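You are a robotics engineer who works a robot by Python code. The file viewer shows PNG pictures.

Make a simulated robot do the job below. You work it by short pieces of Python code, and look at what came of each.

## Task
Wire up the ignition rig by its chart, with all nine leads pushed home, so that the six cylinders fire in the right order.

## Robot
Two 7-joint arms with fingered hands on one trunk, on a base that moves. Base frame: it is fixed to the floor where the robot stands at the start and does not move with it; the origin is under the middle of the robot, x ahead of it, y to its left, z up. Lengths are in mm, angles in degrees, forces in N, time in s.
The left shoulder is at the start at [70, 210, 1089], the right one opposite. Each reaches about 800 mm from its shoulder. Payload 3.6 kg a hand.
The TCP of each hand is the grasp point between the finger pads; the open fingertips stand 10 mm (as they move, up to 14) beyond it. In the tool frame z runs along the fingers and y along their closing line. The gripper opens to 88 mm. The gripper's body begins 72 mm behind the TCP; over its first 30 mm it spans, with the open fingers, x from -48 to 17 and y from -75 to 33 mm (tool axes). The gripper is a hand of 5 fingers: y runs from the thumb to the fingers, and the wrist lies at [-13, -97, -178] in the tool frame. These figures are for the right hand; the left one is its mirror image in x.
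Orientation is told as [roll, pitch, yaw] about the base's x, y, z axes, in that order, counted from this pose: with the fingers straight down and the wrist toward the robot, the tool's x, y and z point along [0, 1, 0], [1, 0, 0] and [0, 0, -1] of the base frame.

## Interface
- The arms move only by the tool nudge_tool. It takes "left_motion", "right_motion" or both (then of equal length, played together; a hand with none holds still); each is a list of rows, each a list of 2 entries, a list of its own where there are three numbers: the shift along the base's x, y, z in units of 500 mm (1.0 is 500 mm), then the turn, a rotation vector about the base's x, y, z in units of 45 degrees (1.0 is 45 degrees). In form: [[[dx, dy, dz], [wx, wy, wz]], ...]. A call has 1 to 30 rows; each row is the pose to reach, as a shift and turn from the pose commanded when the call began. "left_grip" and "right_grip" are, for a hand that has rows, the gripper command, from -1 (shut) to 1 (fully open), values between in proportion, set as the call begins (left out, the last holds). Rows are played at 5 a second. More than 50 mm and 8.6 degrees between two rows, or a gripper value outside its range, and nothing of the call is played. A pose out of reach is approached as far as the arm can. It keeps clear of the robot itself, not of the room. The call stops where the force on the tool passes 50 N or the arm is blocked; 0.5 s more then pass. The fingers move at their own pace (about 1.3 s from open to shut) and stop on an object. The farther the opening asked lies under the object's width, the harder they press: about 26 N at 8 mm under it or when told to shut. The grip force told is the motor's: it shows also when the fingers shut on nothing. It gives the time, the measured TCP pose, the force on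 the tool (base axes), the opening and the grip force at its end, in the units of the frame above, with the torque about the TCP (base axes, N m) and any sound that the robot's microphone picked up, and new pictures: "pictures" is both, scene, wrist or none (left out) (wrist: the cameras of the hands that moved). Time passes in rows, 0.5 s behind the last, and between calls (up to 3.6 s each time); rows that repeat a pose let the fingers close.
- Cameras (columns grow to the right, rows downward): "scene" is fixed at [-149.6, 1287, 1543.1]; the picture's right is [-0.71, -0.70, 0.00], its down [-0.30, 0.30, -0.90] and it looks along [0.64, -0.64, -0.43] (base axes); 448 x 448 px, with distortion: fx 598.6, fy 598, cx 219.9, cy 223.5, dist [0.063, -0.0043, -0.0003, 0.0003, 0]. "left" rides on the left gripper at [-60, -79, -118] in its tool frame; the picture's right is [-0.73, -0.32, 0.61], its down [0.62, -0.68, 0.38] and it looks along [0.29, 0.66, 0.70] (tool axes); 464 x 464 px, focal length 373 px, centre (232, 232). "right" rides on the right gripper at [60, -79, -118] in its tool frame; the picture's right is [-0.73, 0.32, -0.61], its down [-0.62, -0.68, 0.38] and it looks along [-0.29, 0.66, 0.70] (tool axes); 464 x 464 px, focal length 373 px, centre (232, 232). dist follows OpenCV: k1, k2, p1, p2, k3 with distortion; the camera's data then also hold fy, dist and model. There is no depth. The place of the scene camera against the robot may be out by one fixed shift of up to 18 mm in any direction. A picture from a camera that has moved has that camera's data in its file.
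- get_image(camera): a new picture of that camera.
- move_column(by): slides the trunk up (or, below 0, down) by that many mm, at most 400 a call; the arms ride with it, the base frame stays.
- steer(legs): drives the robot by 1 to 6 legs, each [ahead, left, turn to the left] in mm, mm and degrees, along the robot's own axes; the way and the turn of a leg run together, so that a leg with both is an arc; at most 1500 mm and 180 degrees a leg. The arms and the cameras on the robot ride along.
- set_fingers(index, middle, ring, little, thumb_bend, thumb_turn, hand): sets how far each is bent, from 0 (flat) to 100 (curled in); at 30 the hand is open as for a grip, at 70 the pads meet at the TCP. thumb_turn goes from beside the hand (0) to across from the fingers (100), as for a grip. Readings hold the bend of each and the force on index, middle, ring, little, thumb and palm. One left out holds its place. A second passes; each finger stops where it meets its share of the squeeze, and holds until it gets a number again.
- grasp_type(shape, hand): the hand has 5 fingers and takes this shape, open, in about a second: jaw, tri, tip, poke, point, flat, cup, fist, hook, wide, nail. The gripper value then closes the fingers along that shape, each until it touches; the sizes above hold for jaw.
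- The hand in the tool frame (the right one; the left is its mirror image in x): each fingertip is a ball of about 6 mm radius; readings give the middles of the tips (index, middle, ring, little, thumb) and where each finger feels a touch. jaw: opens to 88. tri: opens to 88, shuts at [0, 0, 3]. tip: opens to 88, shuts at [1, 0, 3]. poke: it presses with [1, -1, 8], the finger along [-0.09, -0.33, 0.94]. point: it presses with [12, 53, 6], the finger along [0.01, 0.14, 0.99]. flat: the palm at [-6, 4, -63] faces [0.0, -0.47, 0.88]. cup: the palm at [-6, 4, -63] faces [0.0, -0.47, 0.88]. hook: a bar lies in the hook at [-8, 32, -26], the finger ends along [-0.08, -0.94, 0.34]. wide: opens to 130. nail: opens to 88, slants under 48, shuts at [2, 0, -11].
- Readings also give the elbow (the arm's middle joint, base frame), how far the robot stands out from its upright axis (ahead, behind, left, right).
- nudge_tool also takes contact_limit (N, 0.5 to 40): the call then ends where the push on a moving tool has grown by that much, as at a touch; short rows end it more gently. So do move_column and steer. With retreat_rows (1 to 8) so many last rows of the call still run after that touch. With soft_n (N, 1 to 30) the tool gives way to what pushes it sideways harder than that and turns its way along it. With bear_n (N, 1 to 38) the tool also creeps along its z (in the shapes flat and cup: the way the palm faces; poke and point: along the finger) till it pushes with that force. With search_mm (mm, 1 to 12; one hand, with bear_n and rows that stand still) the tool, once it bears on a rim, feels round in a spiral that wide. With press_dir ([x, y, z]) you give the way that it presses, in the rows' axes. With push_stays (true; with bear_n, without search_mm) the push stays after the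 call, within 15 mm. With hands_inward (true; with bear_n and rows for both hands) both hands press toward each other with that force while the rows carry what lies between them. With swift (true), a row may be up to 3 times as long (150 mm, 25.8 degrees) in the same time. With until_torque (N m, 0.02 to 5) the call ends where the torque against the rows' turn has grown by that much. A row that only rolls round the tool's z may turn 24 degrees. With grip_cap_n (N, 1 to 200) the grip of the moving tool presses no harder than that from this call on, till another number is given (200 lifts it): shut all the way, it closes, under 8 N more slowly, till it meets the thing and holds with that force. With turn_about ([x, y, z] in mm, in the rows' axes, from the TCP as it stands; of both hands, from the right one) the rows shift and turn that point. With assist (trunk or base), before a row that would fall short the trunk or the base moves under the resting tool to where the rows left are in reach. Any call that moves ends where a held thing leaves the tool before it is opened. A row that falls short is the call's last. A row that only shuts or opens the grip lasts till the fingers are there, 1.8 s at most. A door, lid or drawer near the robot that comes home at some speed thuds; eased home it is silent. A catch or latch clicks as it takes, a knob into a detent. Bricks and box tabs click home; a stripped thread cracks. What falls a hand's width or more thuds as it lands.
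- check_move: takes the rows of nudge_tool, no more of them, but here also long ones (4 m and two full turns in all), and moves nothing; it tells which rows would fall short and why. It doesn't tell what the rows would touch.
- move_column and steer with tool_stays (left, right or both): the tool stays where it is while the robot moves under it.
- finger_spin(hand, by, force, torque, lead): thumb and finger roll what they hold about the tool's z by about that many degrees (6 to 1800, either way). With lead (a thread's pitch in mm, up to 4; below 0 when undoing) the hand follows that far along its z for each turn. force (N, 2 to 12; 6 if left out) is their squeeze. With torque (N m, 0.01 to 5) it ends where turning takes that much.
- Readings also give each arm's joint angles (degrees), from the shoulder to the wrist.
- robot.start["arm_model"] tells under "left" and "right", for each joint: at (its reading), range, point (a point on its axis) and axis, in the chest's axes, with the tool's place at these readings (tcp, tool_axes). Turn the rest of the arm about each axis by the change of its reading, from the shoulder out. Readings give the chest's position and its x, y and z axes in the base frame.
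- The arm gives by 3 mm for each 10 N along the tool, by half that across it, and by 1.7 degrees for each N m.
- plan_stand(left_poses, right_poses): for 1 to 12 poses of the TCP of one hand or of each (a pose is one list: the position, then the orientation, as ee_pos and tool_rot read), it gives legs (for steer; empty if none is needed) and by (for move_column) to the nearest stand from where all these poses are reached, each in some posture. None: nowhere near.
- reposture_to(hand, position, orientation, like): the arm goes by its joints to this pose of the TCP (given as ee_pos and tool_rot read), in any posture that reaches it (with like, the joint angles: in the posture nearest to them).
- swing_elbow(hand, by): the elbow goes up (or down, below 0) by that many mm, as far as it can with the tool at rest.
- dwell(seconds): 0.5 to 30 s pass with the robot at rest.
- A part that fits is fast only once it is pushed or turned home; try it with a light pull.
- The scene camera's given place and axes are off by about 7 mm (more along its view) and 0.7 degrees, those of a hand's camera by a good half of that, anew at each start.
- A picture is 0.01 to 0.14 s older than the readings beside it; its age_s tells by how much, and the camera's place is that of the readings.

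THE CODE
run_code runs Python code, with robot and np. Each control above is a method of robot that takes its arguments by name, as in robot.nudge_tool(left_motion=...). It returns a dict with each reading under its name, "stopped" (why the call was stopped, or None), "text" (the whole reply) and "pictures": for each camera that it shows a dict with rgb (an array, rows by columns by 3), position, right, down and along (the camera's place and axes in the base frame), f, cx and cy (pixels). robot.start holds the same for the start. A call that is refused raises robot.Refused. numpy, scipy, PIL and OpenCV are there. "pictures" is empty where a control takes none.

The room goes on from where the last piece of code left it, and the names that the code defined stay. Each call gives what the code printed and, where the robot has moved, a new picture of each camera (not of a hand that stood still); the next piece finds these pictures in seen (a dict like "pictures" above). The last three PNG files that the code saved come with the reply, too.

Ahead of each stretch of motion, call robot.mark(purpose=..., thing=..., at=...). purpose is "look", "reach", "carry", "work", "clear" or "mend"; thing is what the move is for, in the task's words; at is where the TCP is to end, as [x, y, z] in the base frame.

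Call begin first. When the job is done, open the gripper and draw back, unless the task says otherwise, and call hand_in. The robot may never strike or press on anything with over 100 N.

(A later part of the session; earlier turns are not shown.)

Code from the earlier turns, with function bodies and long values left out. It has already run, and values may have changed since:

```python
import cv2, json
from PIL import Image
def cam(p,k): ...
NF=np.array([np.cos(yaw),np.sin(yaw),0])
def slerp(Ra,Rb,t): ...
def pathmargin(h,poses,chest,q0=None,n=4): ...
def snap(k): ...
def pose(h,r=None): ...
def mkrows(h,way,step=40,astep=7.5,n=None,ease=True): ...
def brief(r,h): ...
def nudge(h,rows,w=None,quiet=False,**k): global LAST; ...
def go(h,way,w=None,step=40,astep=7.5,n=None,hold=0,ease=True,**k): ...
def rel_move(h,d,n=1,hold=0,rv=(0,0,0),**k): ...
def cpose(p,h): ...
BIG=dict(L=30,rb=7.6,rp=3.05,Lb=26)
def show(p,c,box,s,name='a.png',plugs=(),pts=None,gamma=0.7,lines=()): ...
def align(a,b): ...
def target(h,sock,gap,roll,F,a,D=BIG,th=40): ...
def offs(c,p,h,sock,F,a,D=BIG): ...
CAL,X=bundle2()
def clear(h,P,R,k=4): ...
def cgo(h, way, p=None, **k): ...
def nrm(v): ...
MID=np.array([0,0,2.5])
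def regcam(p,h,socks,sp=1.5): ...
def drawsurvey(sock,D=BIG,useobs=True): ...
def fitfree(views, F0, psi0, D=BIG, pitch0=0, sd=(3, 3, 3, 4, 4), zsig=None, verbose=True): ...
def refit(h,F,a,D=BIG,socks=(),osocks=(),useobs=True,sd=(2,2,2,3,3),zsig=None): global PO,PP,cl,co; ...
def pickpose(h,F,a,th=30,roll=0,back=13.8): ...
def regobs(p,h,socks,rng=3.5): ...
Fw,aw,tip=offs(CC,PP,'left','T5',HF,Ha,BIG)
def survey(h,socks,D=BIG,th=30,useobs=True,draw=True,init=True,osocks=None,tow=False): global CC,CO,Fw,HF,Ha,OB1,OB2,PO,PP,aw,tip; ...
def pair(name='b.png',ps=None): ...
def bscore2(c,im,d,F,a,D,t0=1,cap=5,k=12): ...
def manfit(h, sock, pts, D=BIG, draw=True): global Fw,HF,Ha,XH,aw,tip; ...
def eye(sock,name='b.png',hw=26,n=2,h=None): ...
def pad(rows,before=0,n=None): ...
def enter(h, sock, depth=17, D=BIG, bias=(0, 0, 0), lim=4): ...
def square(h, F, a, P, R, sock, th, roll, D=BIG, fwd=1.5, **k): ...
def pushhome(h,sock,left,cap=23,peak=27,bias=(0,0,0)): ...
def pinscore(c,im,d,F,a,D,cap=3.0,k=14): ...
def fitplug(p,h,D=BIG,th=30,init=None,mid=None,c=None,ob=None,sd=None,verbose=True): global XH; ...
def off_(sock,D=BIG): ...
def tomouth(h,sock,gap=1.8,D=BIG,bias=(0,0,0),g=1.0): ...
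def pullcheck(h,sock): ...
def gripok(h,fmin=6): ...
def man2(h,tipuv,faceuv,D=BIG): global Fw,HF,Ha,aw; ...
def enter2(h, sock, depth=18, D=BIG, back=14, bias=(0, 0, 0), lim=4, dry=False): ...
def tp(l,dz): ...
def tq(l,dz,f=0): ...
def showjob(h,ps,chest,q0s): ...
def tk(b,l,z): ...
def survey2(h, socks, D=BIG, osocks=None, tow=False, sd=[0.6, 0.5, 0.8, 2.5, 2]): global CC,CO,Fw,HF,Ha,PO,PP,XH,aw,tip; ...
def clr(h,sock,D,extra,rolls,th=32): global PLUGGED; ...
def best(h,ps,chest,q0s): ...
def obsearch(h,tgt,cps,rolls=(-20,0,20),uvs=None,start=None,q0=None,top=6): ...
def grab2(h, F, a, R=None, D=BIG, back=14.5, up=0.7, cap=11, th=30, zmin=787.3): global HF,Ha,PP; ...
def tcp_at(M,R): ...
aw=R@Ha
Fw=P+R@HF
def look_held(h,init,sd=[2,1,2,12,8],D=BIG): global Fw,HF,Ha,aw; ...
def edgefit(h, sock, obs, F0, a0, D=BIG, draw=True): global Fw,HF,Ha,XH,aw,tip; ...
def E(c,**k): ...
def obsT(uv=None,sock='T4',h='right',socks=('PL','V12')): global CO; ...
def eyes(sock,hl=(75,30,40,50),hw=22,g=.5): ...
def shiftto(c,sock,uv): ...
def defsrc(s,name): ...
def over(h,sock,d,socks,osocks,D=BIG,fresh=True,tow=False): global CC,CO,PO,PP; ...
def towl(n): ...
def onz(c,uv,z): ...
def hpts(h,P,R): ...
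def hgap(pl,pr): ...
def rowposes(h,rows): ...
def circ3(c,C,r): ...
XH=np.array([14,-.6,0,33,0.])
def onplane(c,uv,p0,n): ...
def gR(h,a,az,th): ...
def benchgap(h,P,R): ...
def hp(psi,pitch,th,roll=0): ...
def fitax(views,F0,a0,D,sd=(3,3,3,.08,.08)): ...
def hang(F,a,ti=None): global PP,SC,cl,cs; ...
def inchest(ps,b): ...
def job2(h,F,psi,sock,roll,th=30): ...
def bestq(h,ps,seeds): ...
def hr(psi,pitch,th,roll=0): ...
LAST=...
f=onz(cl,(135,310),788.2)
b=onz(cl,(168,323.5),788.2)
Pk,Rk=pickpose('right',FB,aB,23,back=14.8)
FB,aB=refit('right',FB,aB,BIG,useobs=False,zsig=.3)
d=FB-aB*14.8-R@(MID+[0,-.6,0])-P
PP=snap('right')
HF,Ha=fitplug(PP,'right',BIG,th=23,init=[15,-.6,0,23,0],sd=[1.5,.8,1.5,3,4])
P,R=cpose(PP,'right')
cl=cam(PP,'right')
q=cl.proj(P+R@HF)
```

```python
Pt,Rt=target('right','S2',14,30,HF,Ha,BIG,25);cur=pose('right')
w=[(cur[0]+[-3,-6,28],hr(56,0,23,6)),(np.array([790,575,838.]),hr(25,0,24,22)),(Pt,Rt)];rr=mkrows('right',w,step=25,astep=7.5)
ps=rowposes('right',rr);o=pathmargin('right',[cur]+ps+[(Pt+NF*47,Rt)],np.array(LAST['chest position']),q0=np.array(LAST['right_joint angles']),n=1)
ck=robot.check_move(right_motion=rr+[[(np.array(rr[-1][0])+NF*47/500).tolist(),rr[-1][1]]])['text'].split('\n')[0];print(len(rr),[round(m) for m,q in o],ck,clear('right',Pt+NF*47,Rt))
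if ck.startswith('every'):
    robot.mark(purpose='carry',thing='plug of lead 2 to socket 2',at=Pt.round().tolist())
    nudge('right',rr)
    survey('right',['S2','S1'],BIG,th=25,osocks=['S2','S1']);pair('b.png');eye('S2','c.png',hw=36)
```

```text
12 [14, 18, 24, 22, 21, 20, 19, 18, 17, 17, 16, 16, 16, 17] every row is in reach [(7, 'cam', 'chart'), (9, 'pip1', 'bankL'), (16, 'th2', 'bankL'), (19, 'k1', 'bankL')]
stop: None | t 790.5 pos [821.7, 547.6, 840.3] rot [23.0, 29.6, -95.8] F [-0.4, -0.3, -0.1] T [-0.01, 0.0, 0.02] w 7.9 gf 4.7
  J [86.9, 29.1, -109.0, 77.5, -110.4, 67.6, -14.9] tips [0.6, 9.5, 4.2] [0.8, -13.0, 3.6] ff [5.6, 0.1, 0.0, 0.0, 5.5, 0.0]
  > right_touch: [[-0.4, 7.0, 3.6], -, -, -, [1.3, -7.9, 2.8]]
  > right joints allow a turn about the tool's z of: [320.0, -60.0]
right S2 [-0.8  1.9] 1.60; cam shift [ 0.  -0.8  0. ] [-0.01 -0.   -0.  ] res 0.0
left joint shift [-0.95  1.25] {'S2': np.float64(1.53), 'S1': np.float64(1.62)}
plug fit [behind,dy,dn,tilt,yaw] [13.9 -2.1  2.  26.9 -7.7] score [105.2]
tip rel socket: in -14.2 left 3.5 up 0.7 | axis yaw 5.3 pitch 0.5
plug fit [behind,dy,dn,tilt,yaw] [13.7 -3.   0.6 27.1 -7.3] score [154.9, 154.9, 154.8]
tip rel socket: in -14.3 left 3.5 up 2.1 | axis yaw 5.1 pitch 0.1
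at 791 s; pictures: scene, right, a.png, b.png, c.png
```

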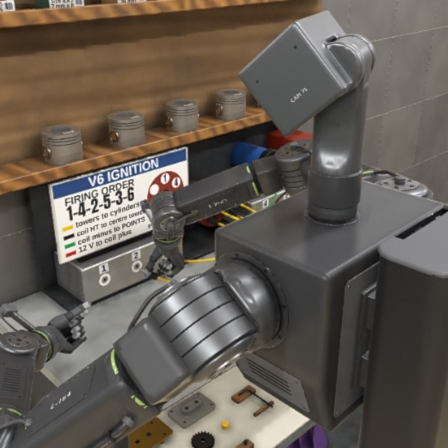

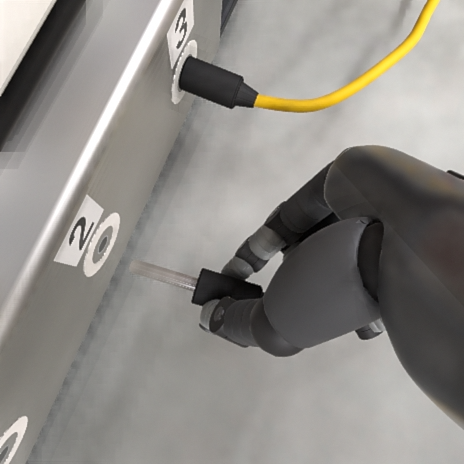

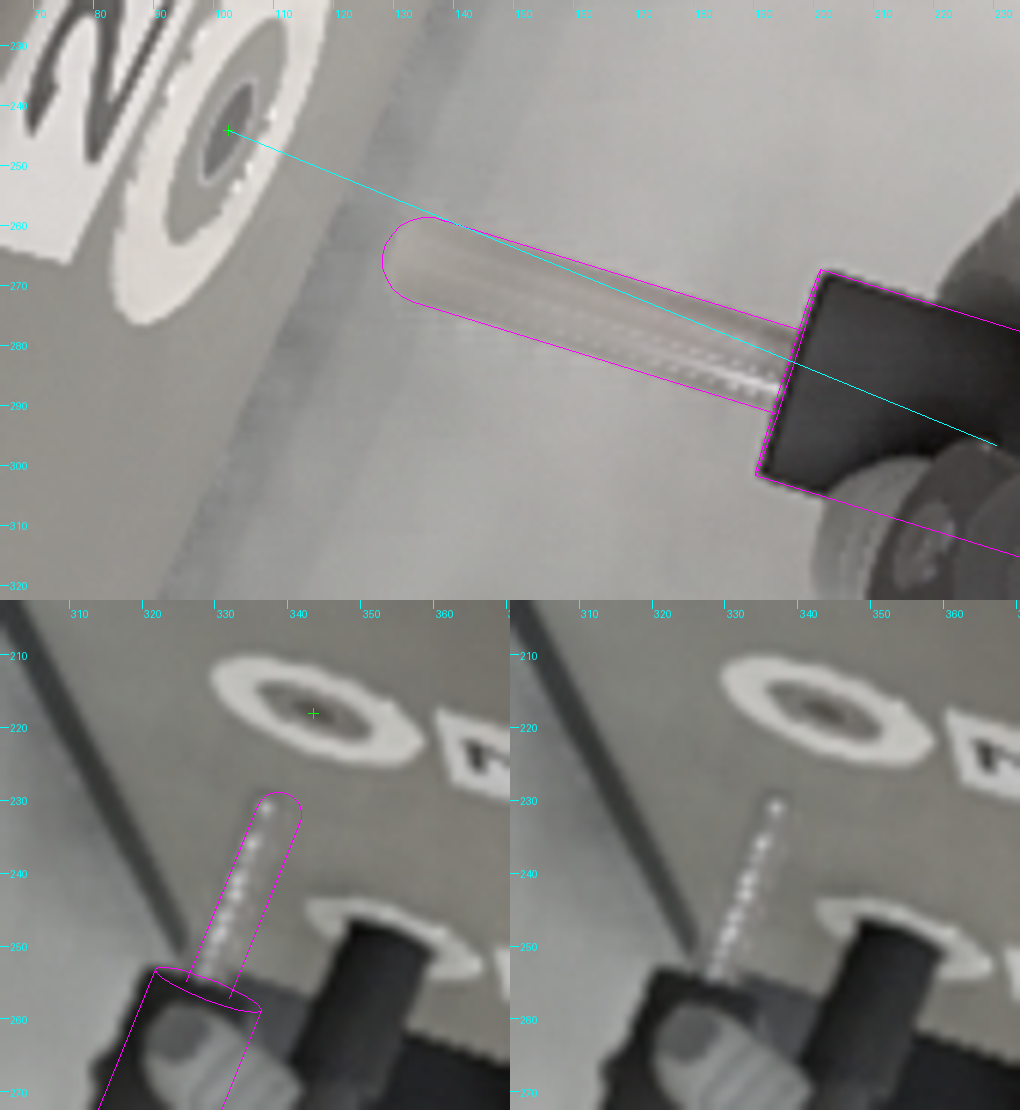

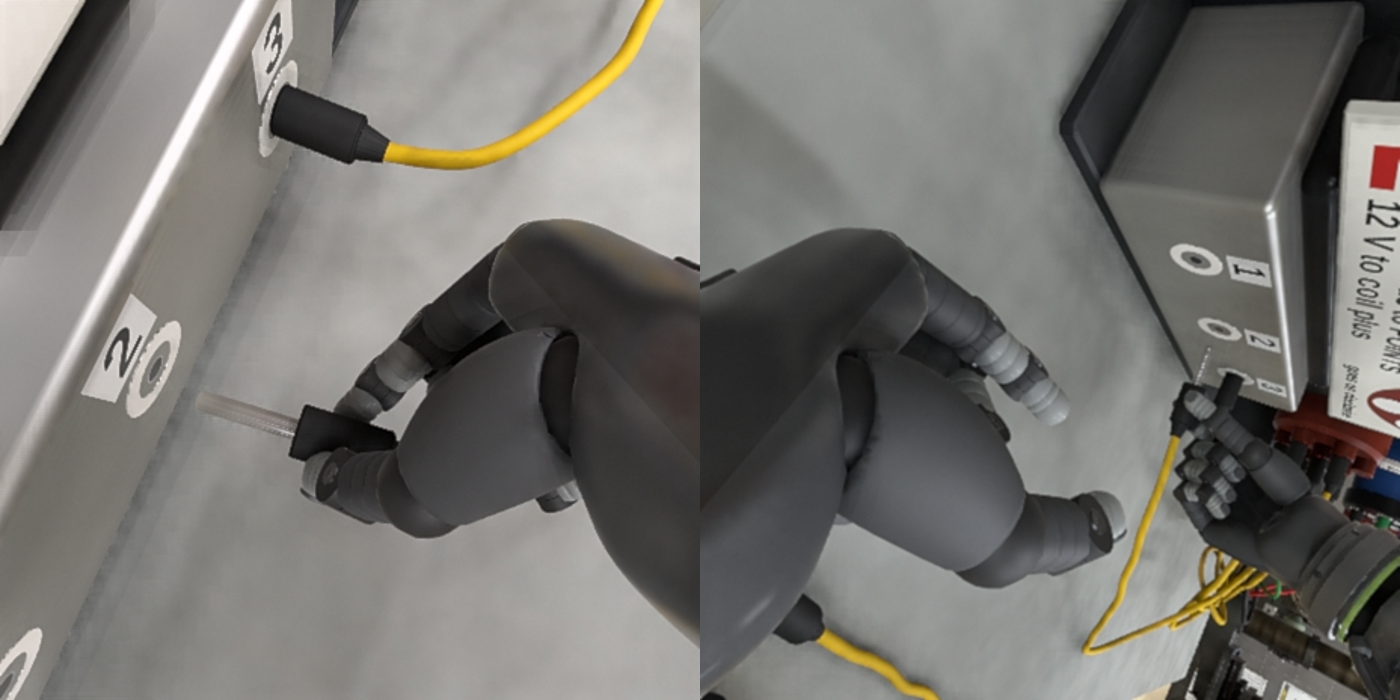

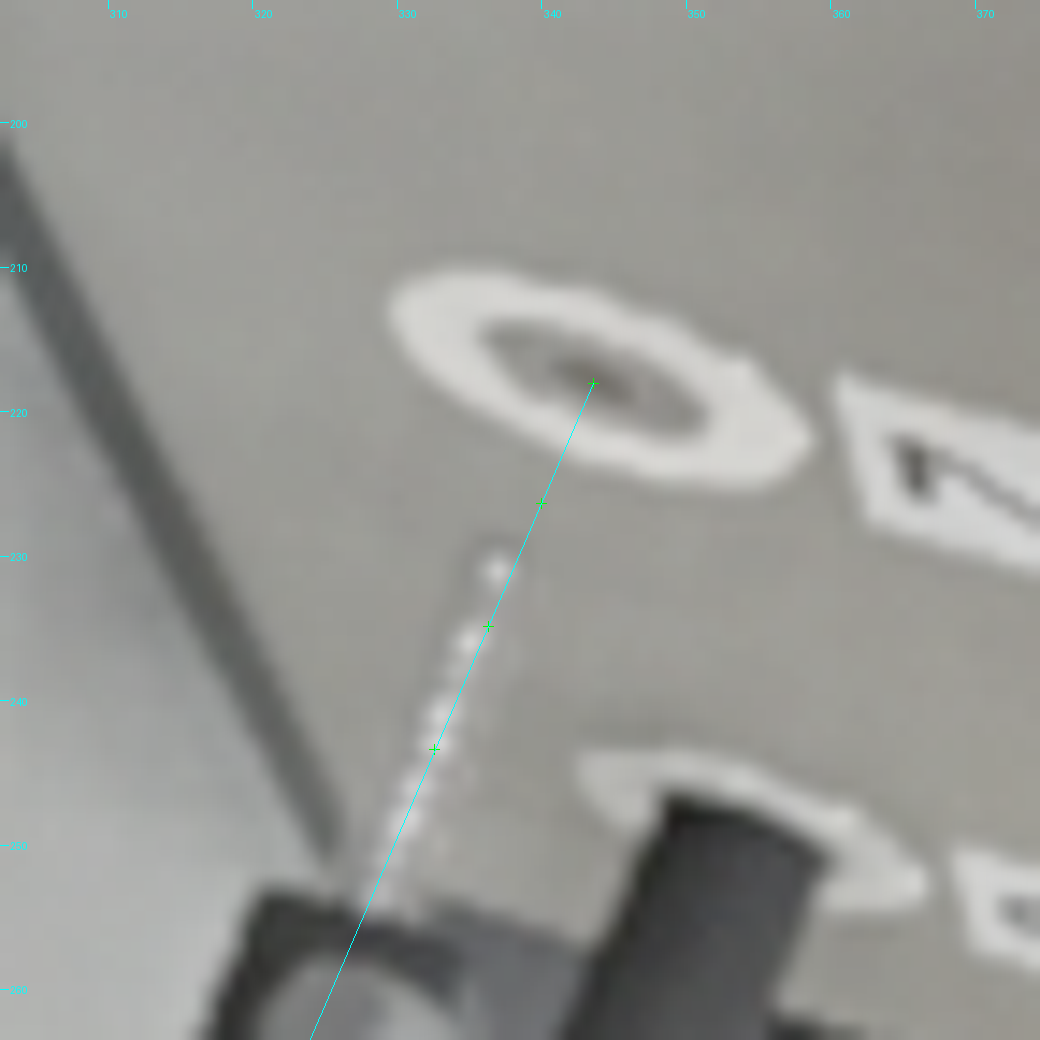

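```python
survey2('right',['S2'],BIG,osocks=['S2','S1']);manfit('right','S2',[(337,231),(333,241.5),(330,249),(327.6,255.3)],BIG,draw=False)
tomouth('right','S2',2,D=BIG)
survey2('right',['S2'],BIG,osocks=['S2','S1']);eye('S2','c.png',hw=26)
```

```text
right S2 [0.6 2.5] 1.68; cam shift [ 0.6 -0.9  0.2] [-0.01 -0.01 -0.  ] res 0.1
left joint shift [-0.85  1.25] {'S2': np.float64(1.56), 'S1': np.float64(1.63)}
kept fit [ 13.2  -3.6   1.6  31.6 -12.2] 49.3
tip rel socket: in -15.3 left 9.6 up -0.6 | axis yaw 11.6 pitch -0.8
manual fit [ 13.3  -3.2   0.8  31.  -18.7] 99.1
tip rel socket: in -16.1 left 12.8 up 2.8 | axis yaw 16.9 pitch 3.0
stop: None | t 796.7 pos [836.6, 534.2, 838.7] rot [23.3, 30.0, -95.5] F [0.3, 0.2, 0.4] T [-0.02, 0.01, -0.02] w 8.2 gf 5.3
  J [86.1, 29.0, -108.5, 73.2, -109.4, 65.7, -18.8] tips [0.6, 9.5, 4.2] [0.3, -12.5, 2.9] ff [5.7, 0.0, 0.0, 0.0, 5.5, 0.1]
  > right_touch: [[0.3, 7.1, 3.4], -, -, -, [-0.6, -9.4, 2.8]]
  > right joints allow a turn about the tool's z of: [60.0, -60.0]
right S2 [0.5 1.2] 1.42; cam shift [ 0.4 -0.4  0.1] [-0.01 -0.01 -0.  ] res 0.0
left joint shift [-0.8   1.25] {'S2': np.float64(1.38), 'S1': np.float64(1.65)}
kept fit [ 13.6  -3.    0.7  28.7 -16.8] 92.3
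tip rel socket: in -0.8 left -2.2 up 1.6 | axis yaw 14.2 pitch 3.8
at 797 s; pictures: scene, right, a.png, c.png
```

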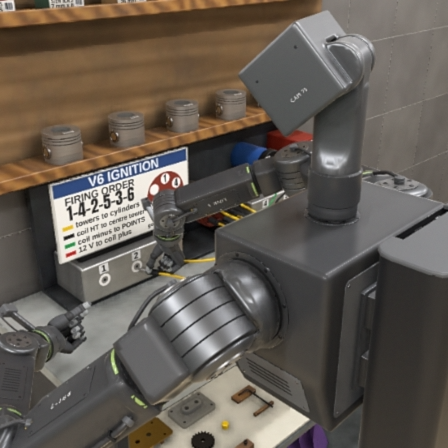

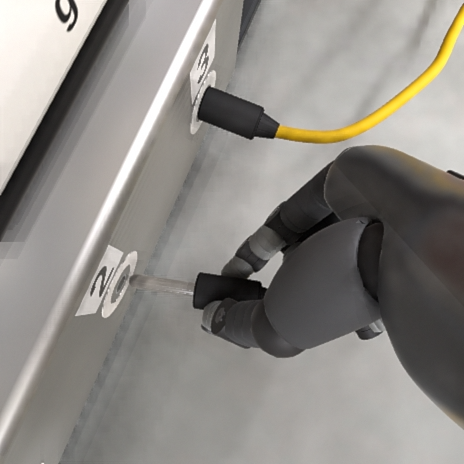

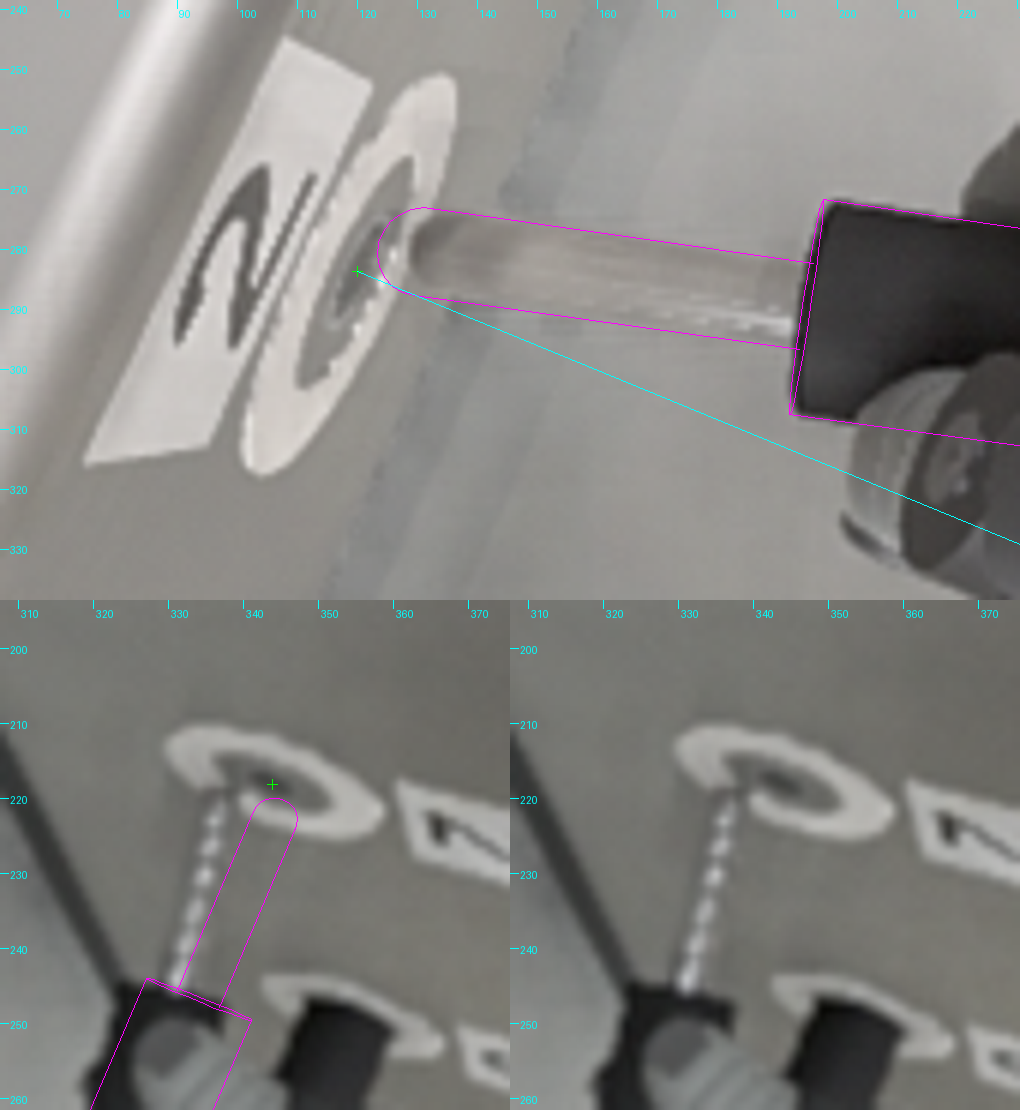

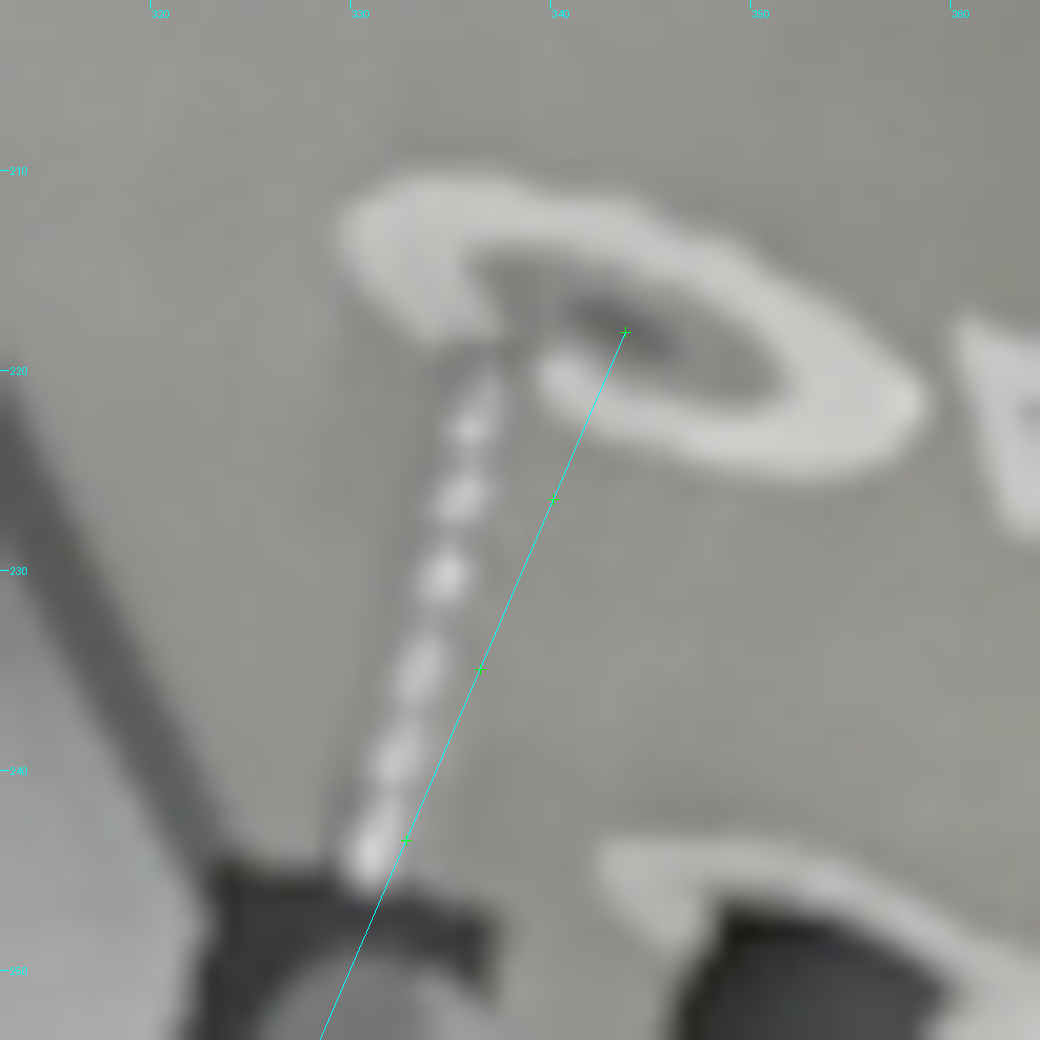

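```python
import inspect
brief(LAST,'right')
PP=snap('right');PO=snap('left')
CC=regcam(PP,'right',['S2','S1'])[0];CO=regobs(PO,'left',['S2','S1'])[0]
Image.fromarray(np.hstack([PP['rgb'],PO['rgb']])).resize((1856,928),Image.LANCZOS).save('a.png')
q=CC.proj(X['S2']-NF*20);show(PP,CC,(q[0]-62,q[1]-45,q[0]+62,q[1]+45),9,'b.png',pts=[X['S2']],gamma=.5)
eye('S2','c.png',hw=40)
```

```text
stop: None | t 796.7 pos [836.6, 534.2, 838.7] rot [23.3, 30.0, -95.5] F [0.3, 0.2, 0.4] T [-0.02, 0.01, -0.02] w 8.2 gf 5.3
  J [86.1, 29.0, -108.5, 73.2, -109.4, 65.7, -18.8] tips [0.6, 9.5, 4.2] [0.3, -12.5, 2.9] ff [5.7, 0.0, 0.0, 0.0, 5.5, 0.1]
  > right_touch: [[0.3, 7.1, 3.4], -, -, -, [-0.6, -9.4, 2.8]]
  > right joints allow a turn about the tool's z of: [60.0, -60.0]
right S2 [0.8 0.8] 1.44; cam shift [ 0.4 -0.2  0.1] [-0.   -0.01 -0.  ] res 0.0
left joint shift [-0.9   1.25] {'S2': np.float64(1.37), 'S1': np.float64(1.66)}
at 800 s; pictures: a.png, b.png, c.png
```

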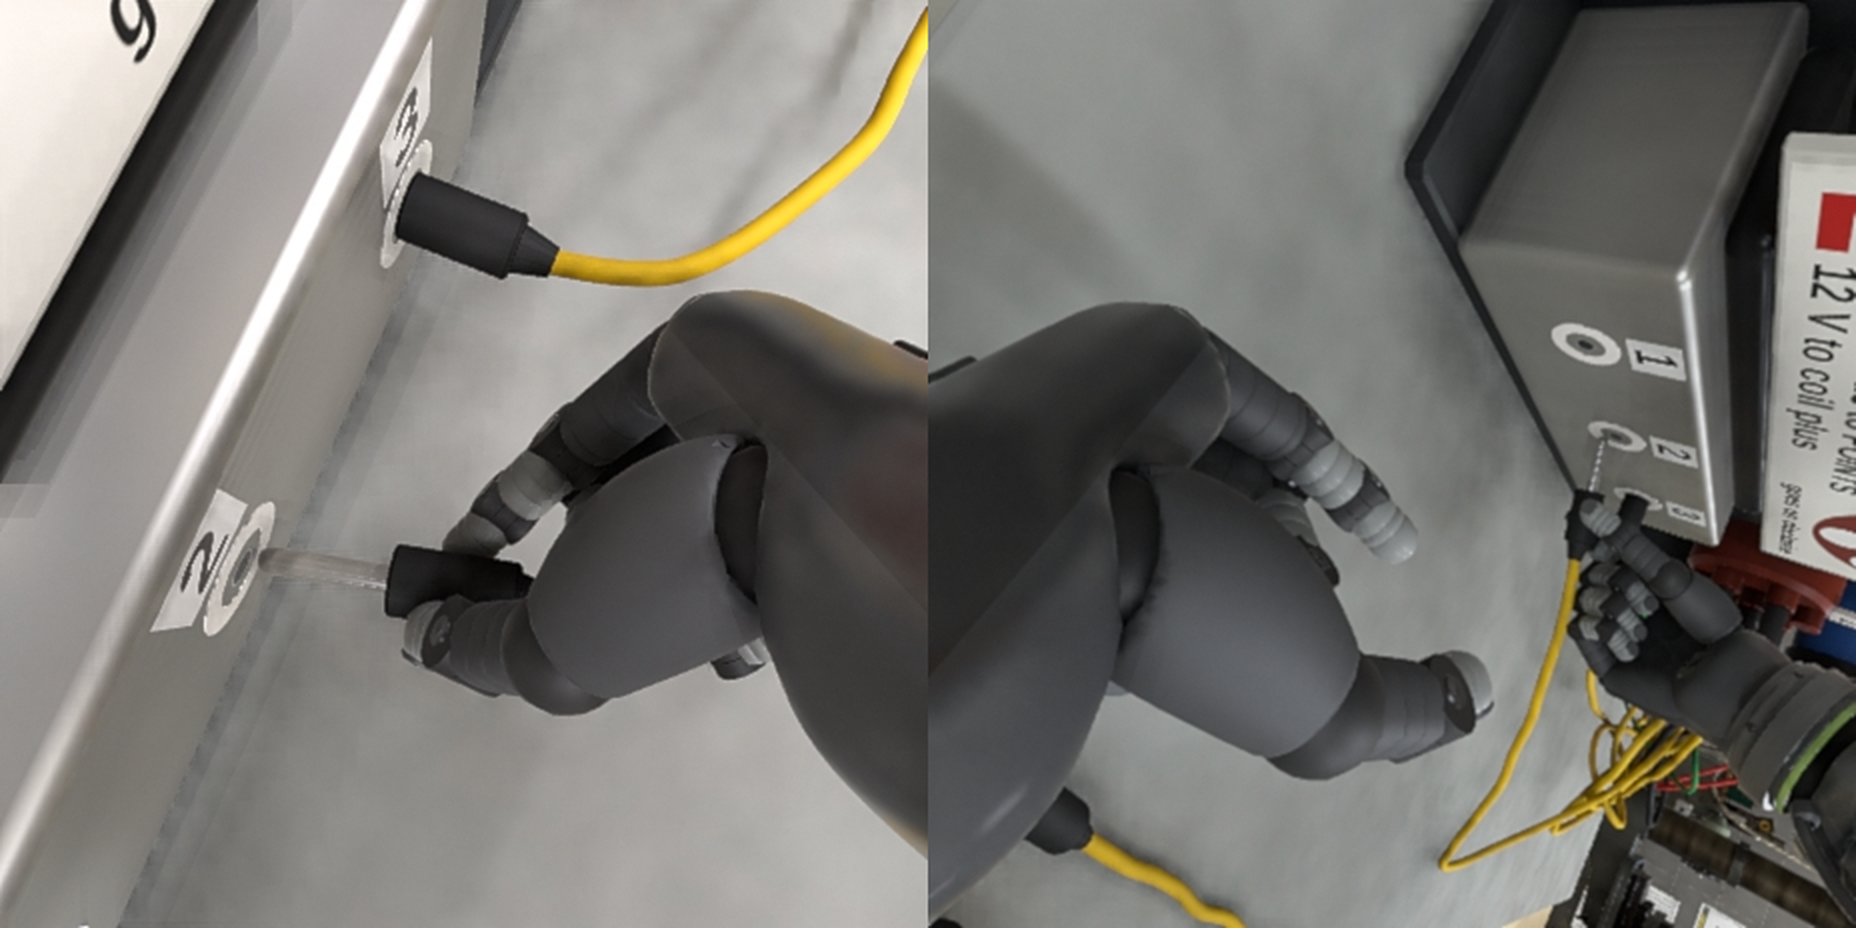

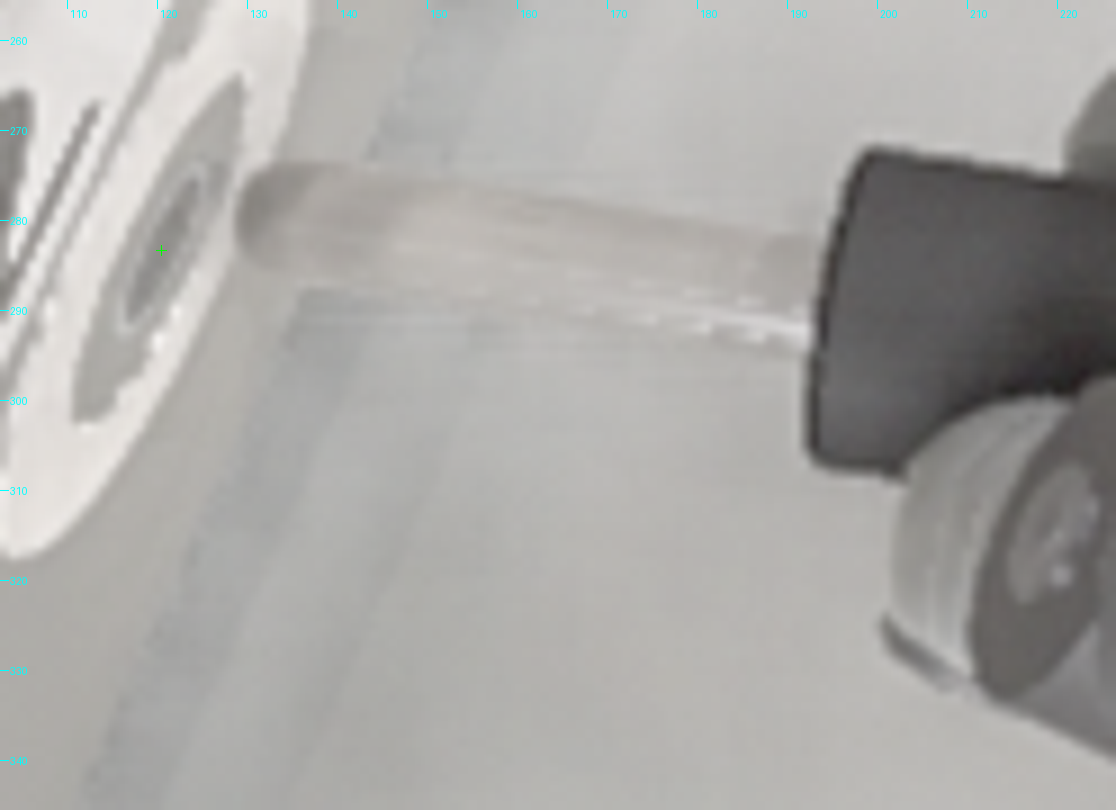

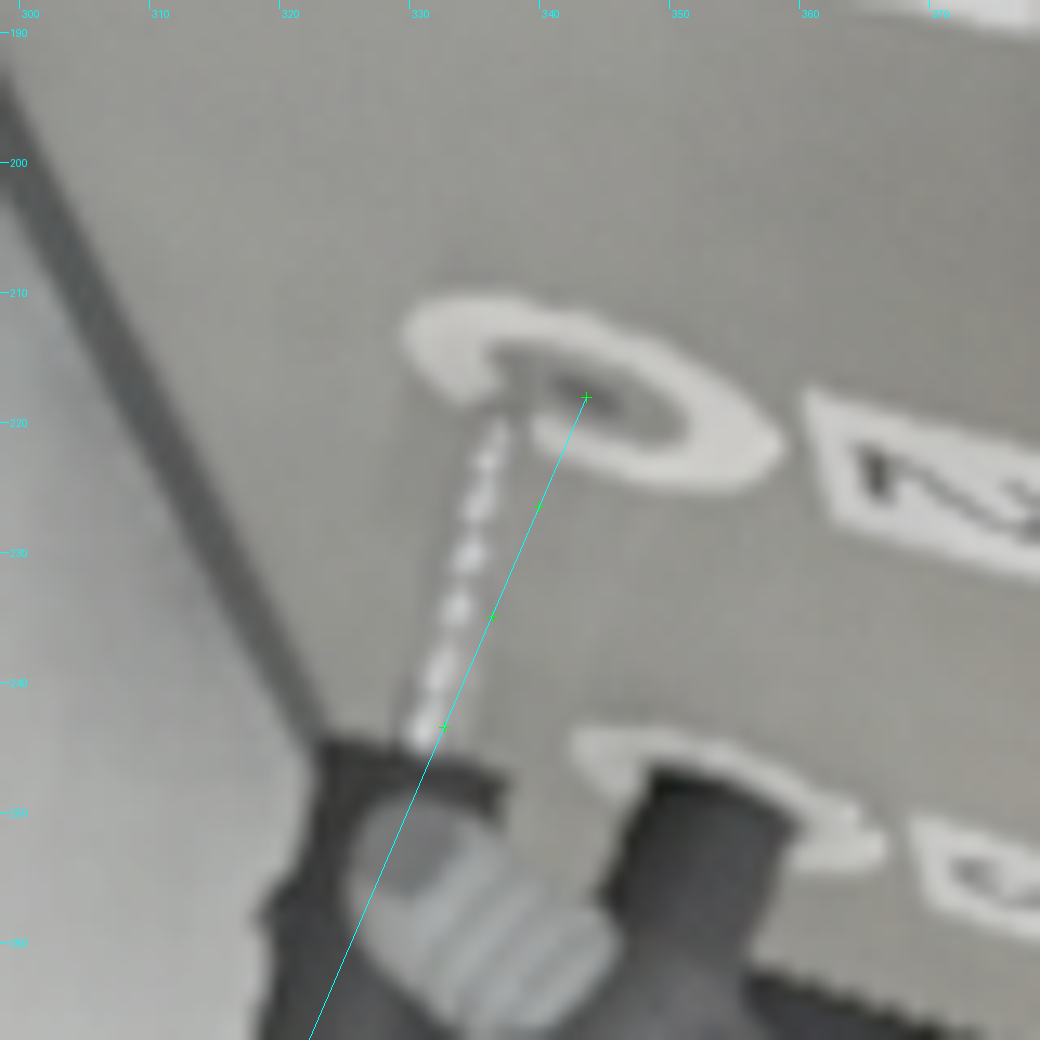

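```python
manfit('right','S2',[(336.2,222),(334.3,230),(330.1,246)])
print(XH, pose('right'))
```

```text
manual fit [ 14.   -2.3   1.9  36.8 -10.8] 102.3
tip rel socket: in -0.8 left -2.8 up -7.3 | axis yaw 13.1 pitch -5.9
[ 13.95175796  -2.25415802   1.94263616  36.78705565 -10.8447653 ] (array([836.6, 534.2, 838.7]), array([[ 0.89526236, -0.08300486,  0.43773908],
       [-0.28489143, -0.86203839,  0.41919766],
       [ 0.34255245, -0.5       , -0.7953979 ]]))
at 800 s; pictures: a.png
```

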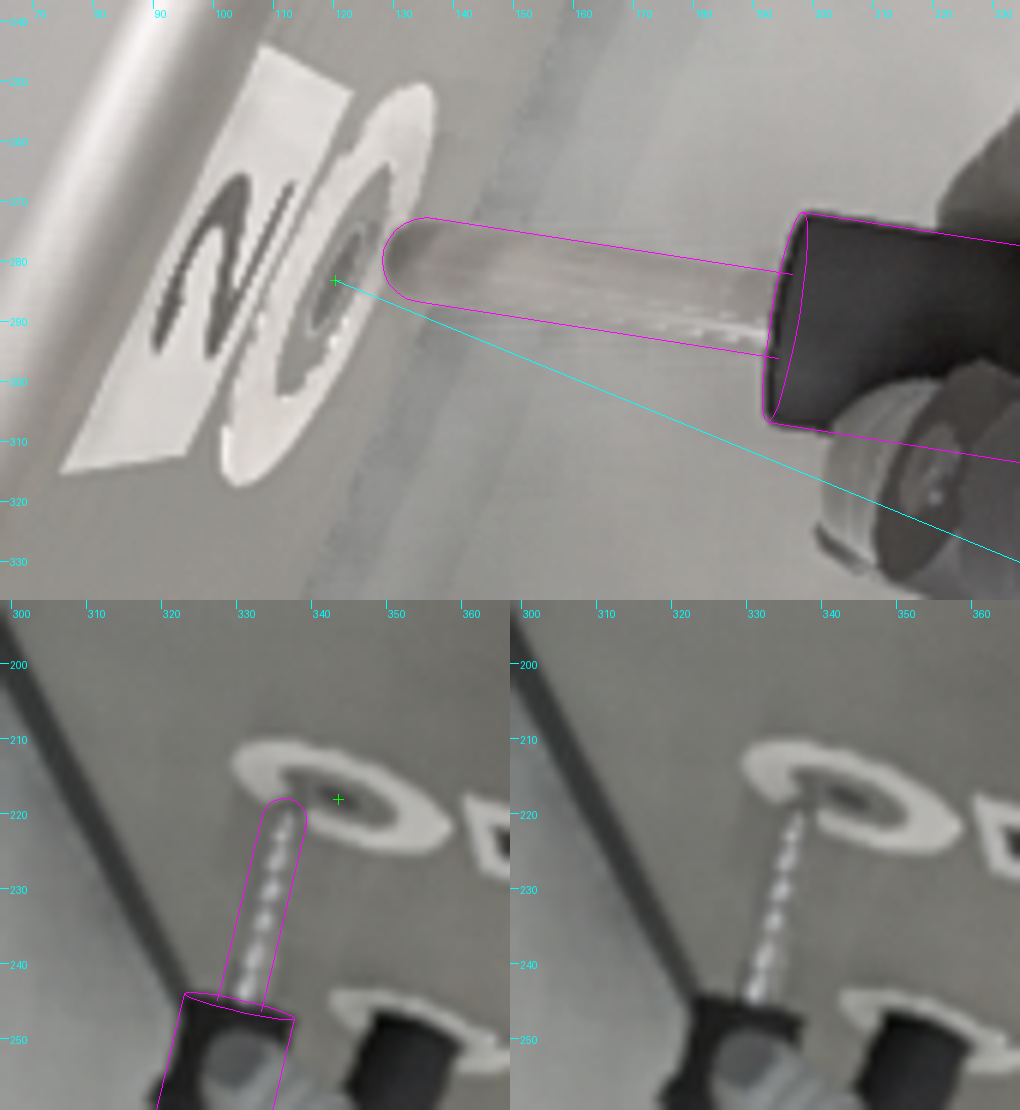

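```python
P,R=cpose(PP,'right')
for fr in(0.5,0.75,1):
    a1=nrm(aw*(1-fr)+NF*fr);Rn=align(aw,a1)@R
    Pn=X['S2']-NF*2.5-Rn@(HF+Ha*30)
    Ph=X['S2']-NF*14-Rn@MID
    print(fr,Pn.round(1),clear('right',Pn,Rn),clear('right',Ph,Rn),(Ph+Rn@np.array([60,-79,-118])).round(),pathmargin('right',[(P,R),(Pn,Rn),(Ph,Rn)],np.array(LAST['chest position']) if 'chest position' in LAST else None) if 0 else '')
print([k for k in LAST.keys()])
```

```text
0.5 [834.7 541.  843.3] [(32, 'k1', 'plugS3'), (32, 'pip1', 'plugS3'), (37, 'pip2', 'plugS3'), (45, 'k3', 'plugS3')] [(16, 'pip1', 'bankL'), (18, 'cam', 'chart'), (19, 'th2', 'bankL'), (28, 'th1', 'bankL')] [868. 549. 995.] 
0.75 [834.2 543.6 842.1] [(35, 'k1', 'plugS3'), (35, 'pip1', 'plugS3'), (42, 'pip2', 'plugS3'), (50, 'k3', 'plugS3')] [(19, 'pip1', 'bankL'), (19, 'th2', 'bankL'), (22, 'cam', 'chart'), (29, 'th1', 'bankL')] [864. 550. 995.] 
1 [834.  546.2 840.9] [(38, 'k1', 'plugS3'), (38, 'pip1', 'plugS3'), (46, 'pip2', 'plugS3'), (51, 'pip2', 'table')] [(19, 'th2', 'bankL'), (21, 'pip1', 'bankL'), (26, 'cam', 'chart'), (30, 'th1', 'bankL')] [860. 550. 994.] 
['stopped', 'text', 'time_s', 'left_ee_pos', 'left_tool_rot', 'left_wrist_force', 'left_wrist_torque', 'left_gripper_width', 'left_gripper_force', 'left_shape', 'left_bend', 'left_finger forces', 'left_fingertips', 'left_joint angles', 'left_elbow', 'right_ee_pos', 'right_tool_rot', 'right_wrist_force', 'right_wrist_torque', 'right_gripper_width', 'right_gripper_force', 'right_shape', 'right_bend', 'right_finger forces', 'right_fingertips', 'right_touch', 'right_joint angles', 'right_elbow', "right joints allow a turn about the tool's z of", 'trunk travel left (down, up)', 'robot x, y, heading', 'stands out', 'chest position', 'chest axes', 'pictures']
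at 800 s; pictures: none, as the robot has not moved
```

```python
def ridge(F,a,D=BIG,ss=(3,7,11,15,19,23),hw=7,off=.5):
    # the highlight along the pin in the observer's picture
    g=cv2.GaussianBlur(np.asarray(PO['rgb']).astype(np.float32).mean(2),(0,0),.6)
    q0=CO.proj(F);t=nrm(CO.proj(F+a*20)-q0);n=np.array([-t[1],t[0]]);out=[]
    for s in ss:
        q=CO.proj(F+a*s);k=np.arange(-hw,hw+.01,.1)
        G=(q[None,None]+k[:,None,None]*n+np.arange(-2,2.1,1)[None,:,None]*t).astype(np.float32)
        v=cv2.remap(g,G[...,0],G[...,1],cv2.INTER_CUBIC).mean(1);r=v[20:-20]-(v[:-40]+v[40:])/2;i=np.argmax(r)
        out.append((s,k[20+i],r[i]))
    o=np.array(out);print('ridge',o.round(1).tolist())
    ok=o[:,2]>8
    if ok.sum()<3: return None
    c=np.polyfit(o[ok,0],o[ok,1],1)
    if np.abs(np.polyval(c,o[ok,0])-o[ok,1]).max()>.6:
        j=np.argmax(np.abs(np.polyval(c,o[:,0])-o[:,1])*ok);ok[j]=False;c=np.polyfit(o[ok,0],o[ok,1],1)
    return [CO.proj(F+a*s)+n*(np.polyval(c,s)-off) for s in(0,12,25)]
print(ridge(Fw,aw))
fr=.85;a1=nrm(aw*(1-fr)+NF*fr);Rn=align(aw,a1)@R
# move relative to the fitted plug
tipn=X['S2']-NF*2.5
c0=cam(PP,'right');T=CC.R@c0.R.T;Pw=CC.pos+T@(P-c0.pos)
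dR=align(aw,a1);dP=tipn-dR@(tip-Pw)-Pw
Pm,Rm=pose('right')
robot.mark(purpose='carry',thing='yellow lead plug to cylinder socket 2',at=(Pm+dP).round().tolist())
go('right',[(Pm+dP*.5-NF*1.5,slerp(Rm,dR@Rm,.5)),(Pm+dP,dR@Rm)],n=4,ease=False)
PP=snap('right');PO=snap('left');CC=regcam(PP,'right',['S2','S1'])[0];CO=regobs(PO,'left',['S2','S1'])[0]
Fw,aw,tip=offs(CC,PP,'right','S2',HF,Ha,BIG)
pts=ridge(Fw,aw)
if pts is not None: manfit('right','S2',pts)
else: drawsurvey('S2')
```

```text
ridge [[3.0, 0.4, 45.0], [7.0, 0.5, 38.2], [11.0, 0.7, 33.9], [15.0, 0.6, 39.3], [19.0, 0.4, 39.2], [23.0, 0.4, 41.7]]
[array([330.45258038, 245.63225795]), array([333.07373557, 234.56803841]), array([335.89959706, 222.63895939])]
stop: None | t 801.7 pos [833.1, 547.1, 841.3] rot [29.0, 30.6, -103.6] F [0.0, -0.3, 0.5] T [0.02, 0.01, -0.01] w 8.2 gf 4.9
  J [86.1, 27.1, -109.1, 76.8, -115.5, 69.2, -0.2] tips [0.6, 9.5, 4.2] [0.3, -12.5, 2.9] ff [5.7, 0.0, 0.0, 0.0, 5.6, 0.0]
  > right_touch: [[0.1, 7.1, 2.8], -, -, -, [0.0, -9.2, 2.7]]
  > right joints allow a turn about the tool's z of: [320.0, -70.0]
right S2 [-2.3  3.4] 1.49; cam shift [-0.6 -1.5 -0.1] [-0.03  0.01 -0.01] res 0.1
left joint shift [-0.95  1.15] {'S2': np.float64(1.38), 'S1': np.float64(1.57)}
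tip rel socket: in -2.7 left 0.3 up -0.1 | axis yaw 2.1 pitch -0.9
ridge [[3.0, 0.3, 28.1], [7.0, 0.3, 41.9], [11.0, 0.2, 39.7], [15.0, 0.1, 33.7], [19.0, -0.0, 27.3], [23.0, -0.0, 9.9]]
manual fit [ 14.1  -2.2   1.9  37.8 -11.2] 111.0
tip rel socket: in -2.6 left 0.9 up -0.6 | axis yaw 2.8 pitch -1.6
at 802 s; pictures: scene, right, a.png
```

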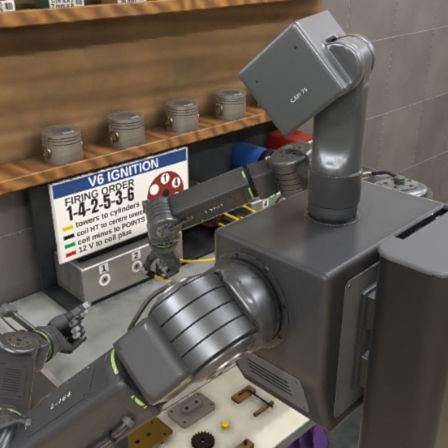

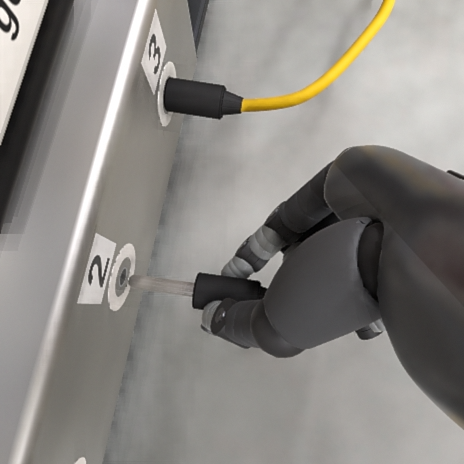

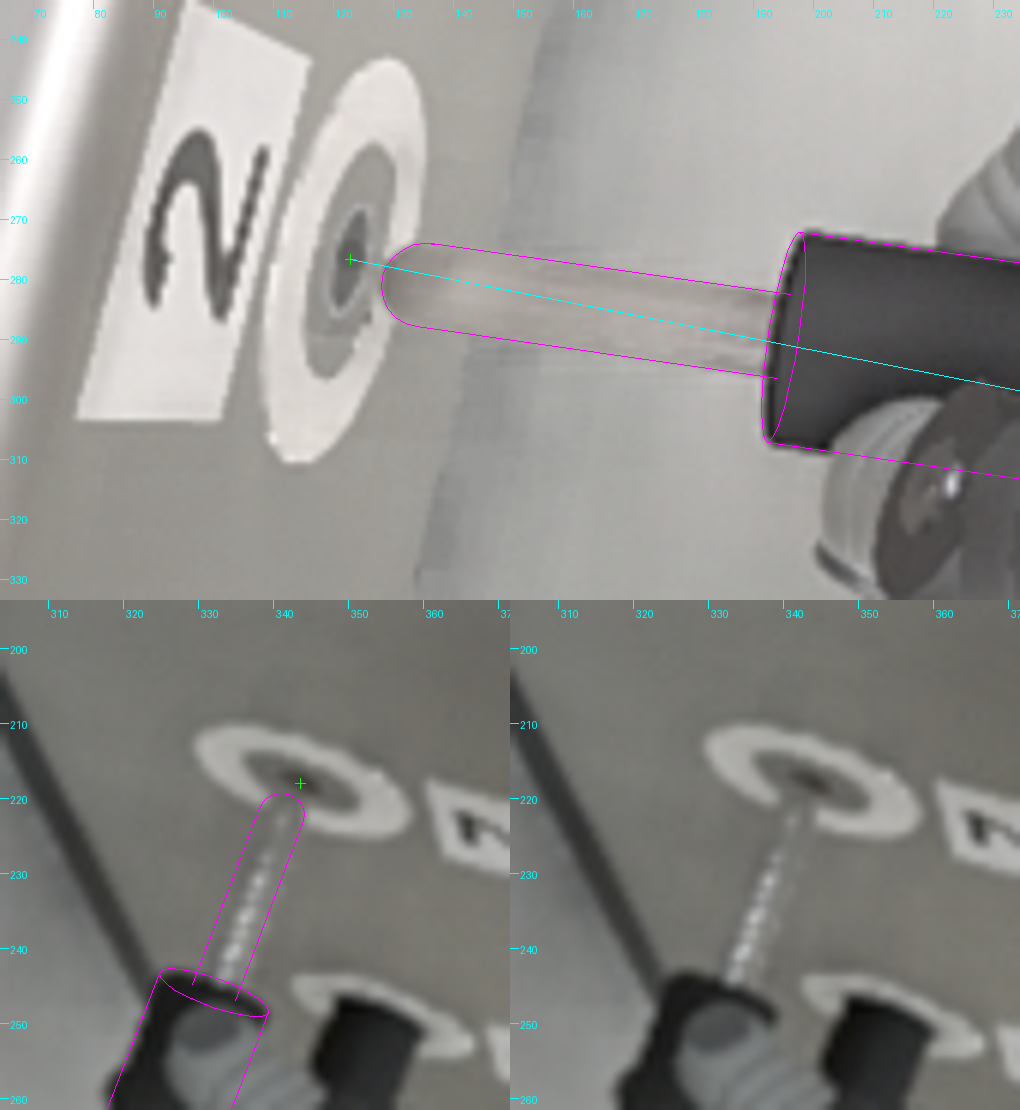

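```python
def remeasure(h,sock,socks,osocks,off=.3):
    global PP,PO,CC,CO,Fw,aw,tip
    ho='left' if h=='right' else 'right'
    PP=snap(h);PO=snap(ho);CC=regcam(PP,h,socks)[0];CO=regobs(PO,ho,osocks)[0]
    Fw,aw,tip=offs(CC,PP,h,sock,HF,Ha,BIG)
    pts=ridge(Fw,aw,off=off)
    if pts is None: drawsurvey(sock);return False
    manfit(h,sock,pts);return True
ok=remeasure('right','S2',['S2','S1'],['S2','S1'])
if ok and off_('S2')<2.2:
    robot.mark(purpose='work',thing='yellow lead plug into cylinder socket 2',at=(X['S2']-NF*25).round().tolist())
    enter2('right','S2',19,BIG,back=14,lim=4)
    over('right','S2',19,['S2','S1'],['S2','S1'])
```

```text
right S2 [-2.7  2.9] 1.52; cam shift [-0.8 -1.3 -0.2] [-0.02  0.01 -0.01] res 0.1
left joint shift [-0.85  1.2 ] {'S2': np.float64(1.35), 'S1': np.float64(1.55)}
tip rel socket: in -3.1 left 1.2 up -0.6 | axis yaw 2.9 pitch -1.6
ridge [[3.0, 0.2, 28.1], [7.0, 0.2, 36.0], [11.0, 0.1, 42.0], [15.0, 0.1, 39.2], [19.0, -0.1, 38.2], [23.0, -0.1, 25.4]]
manual fit [ 14.4  -2.4   1.7  39.  -12.2] 111.3
tip rel socket: in -2.9 left 2.5 up -0.7 | axis yaw 4.4 pitch -2.1
at 805 s; pictures: a.png
```

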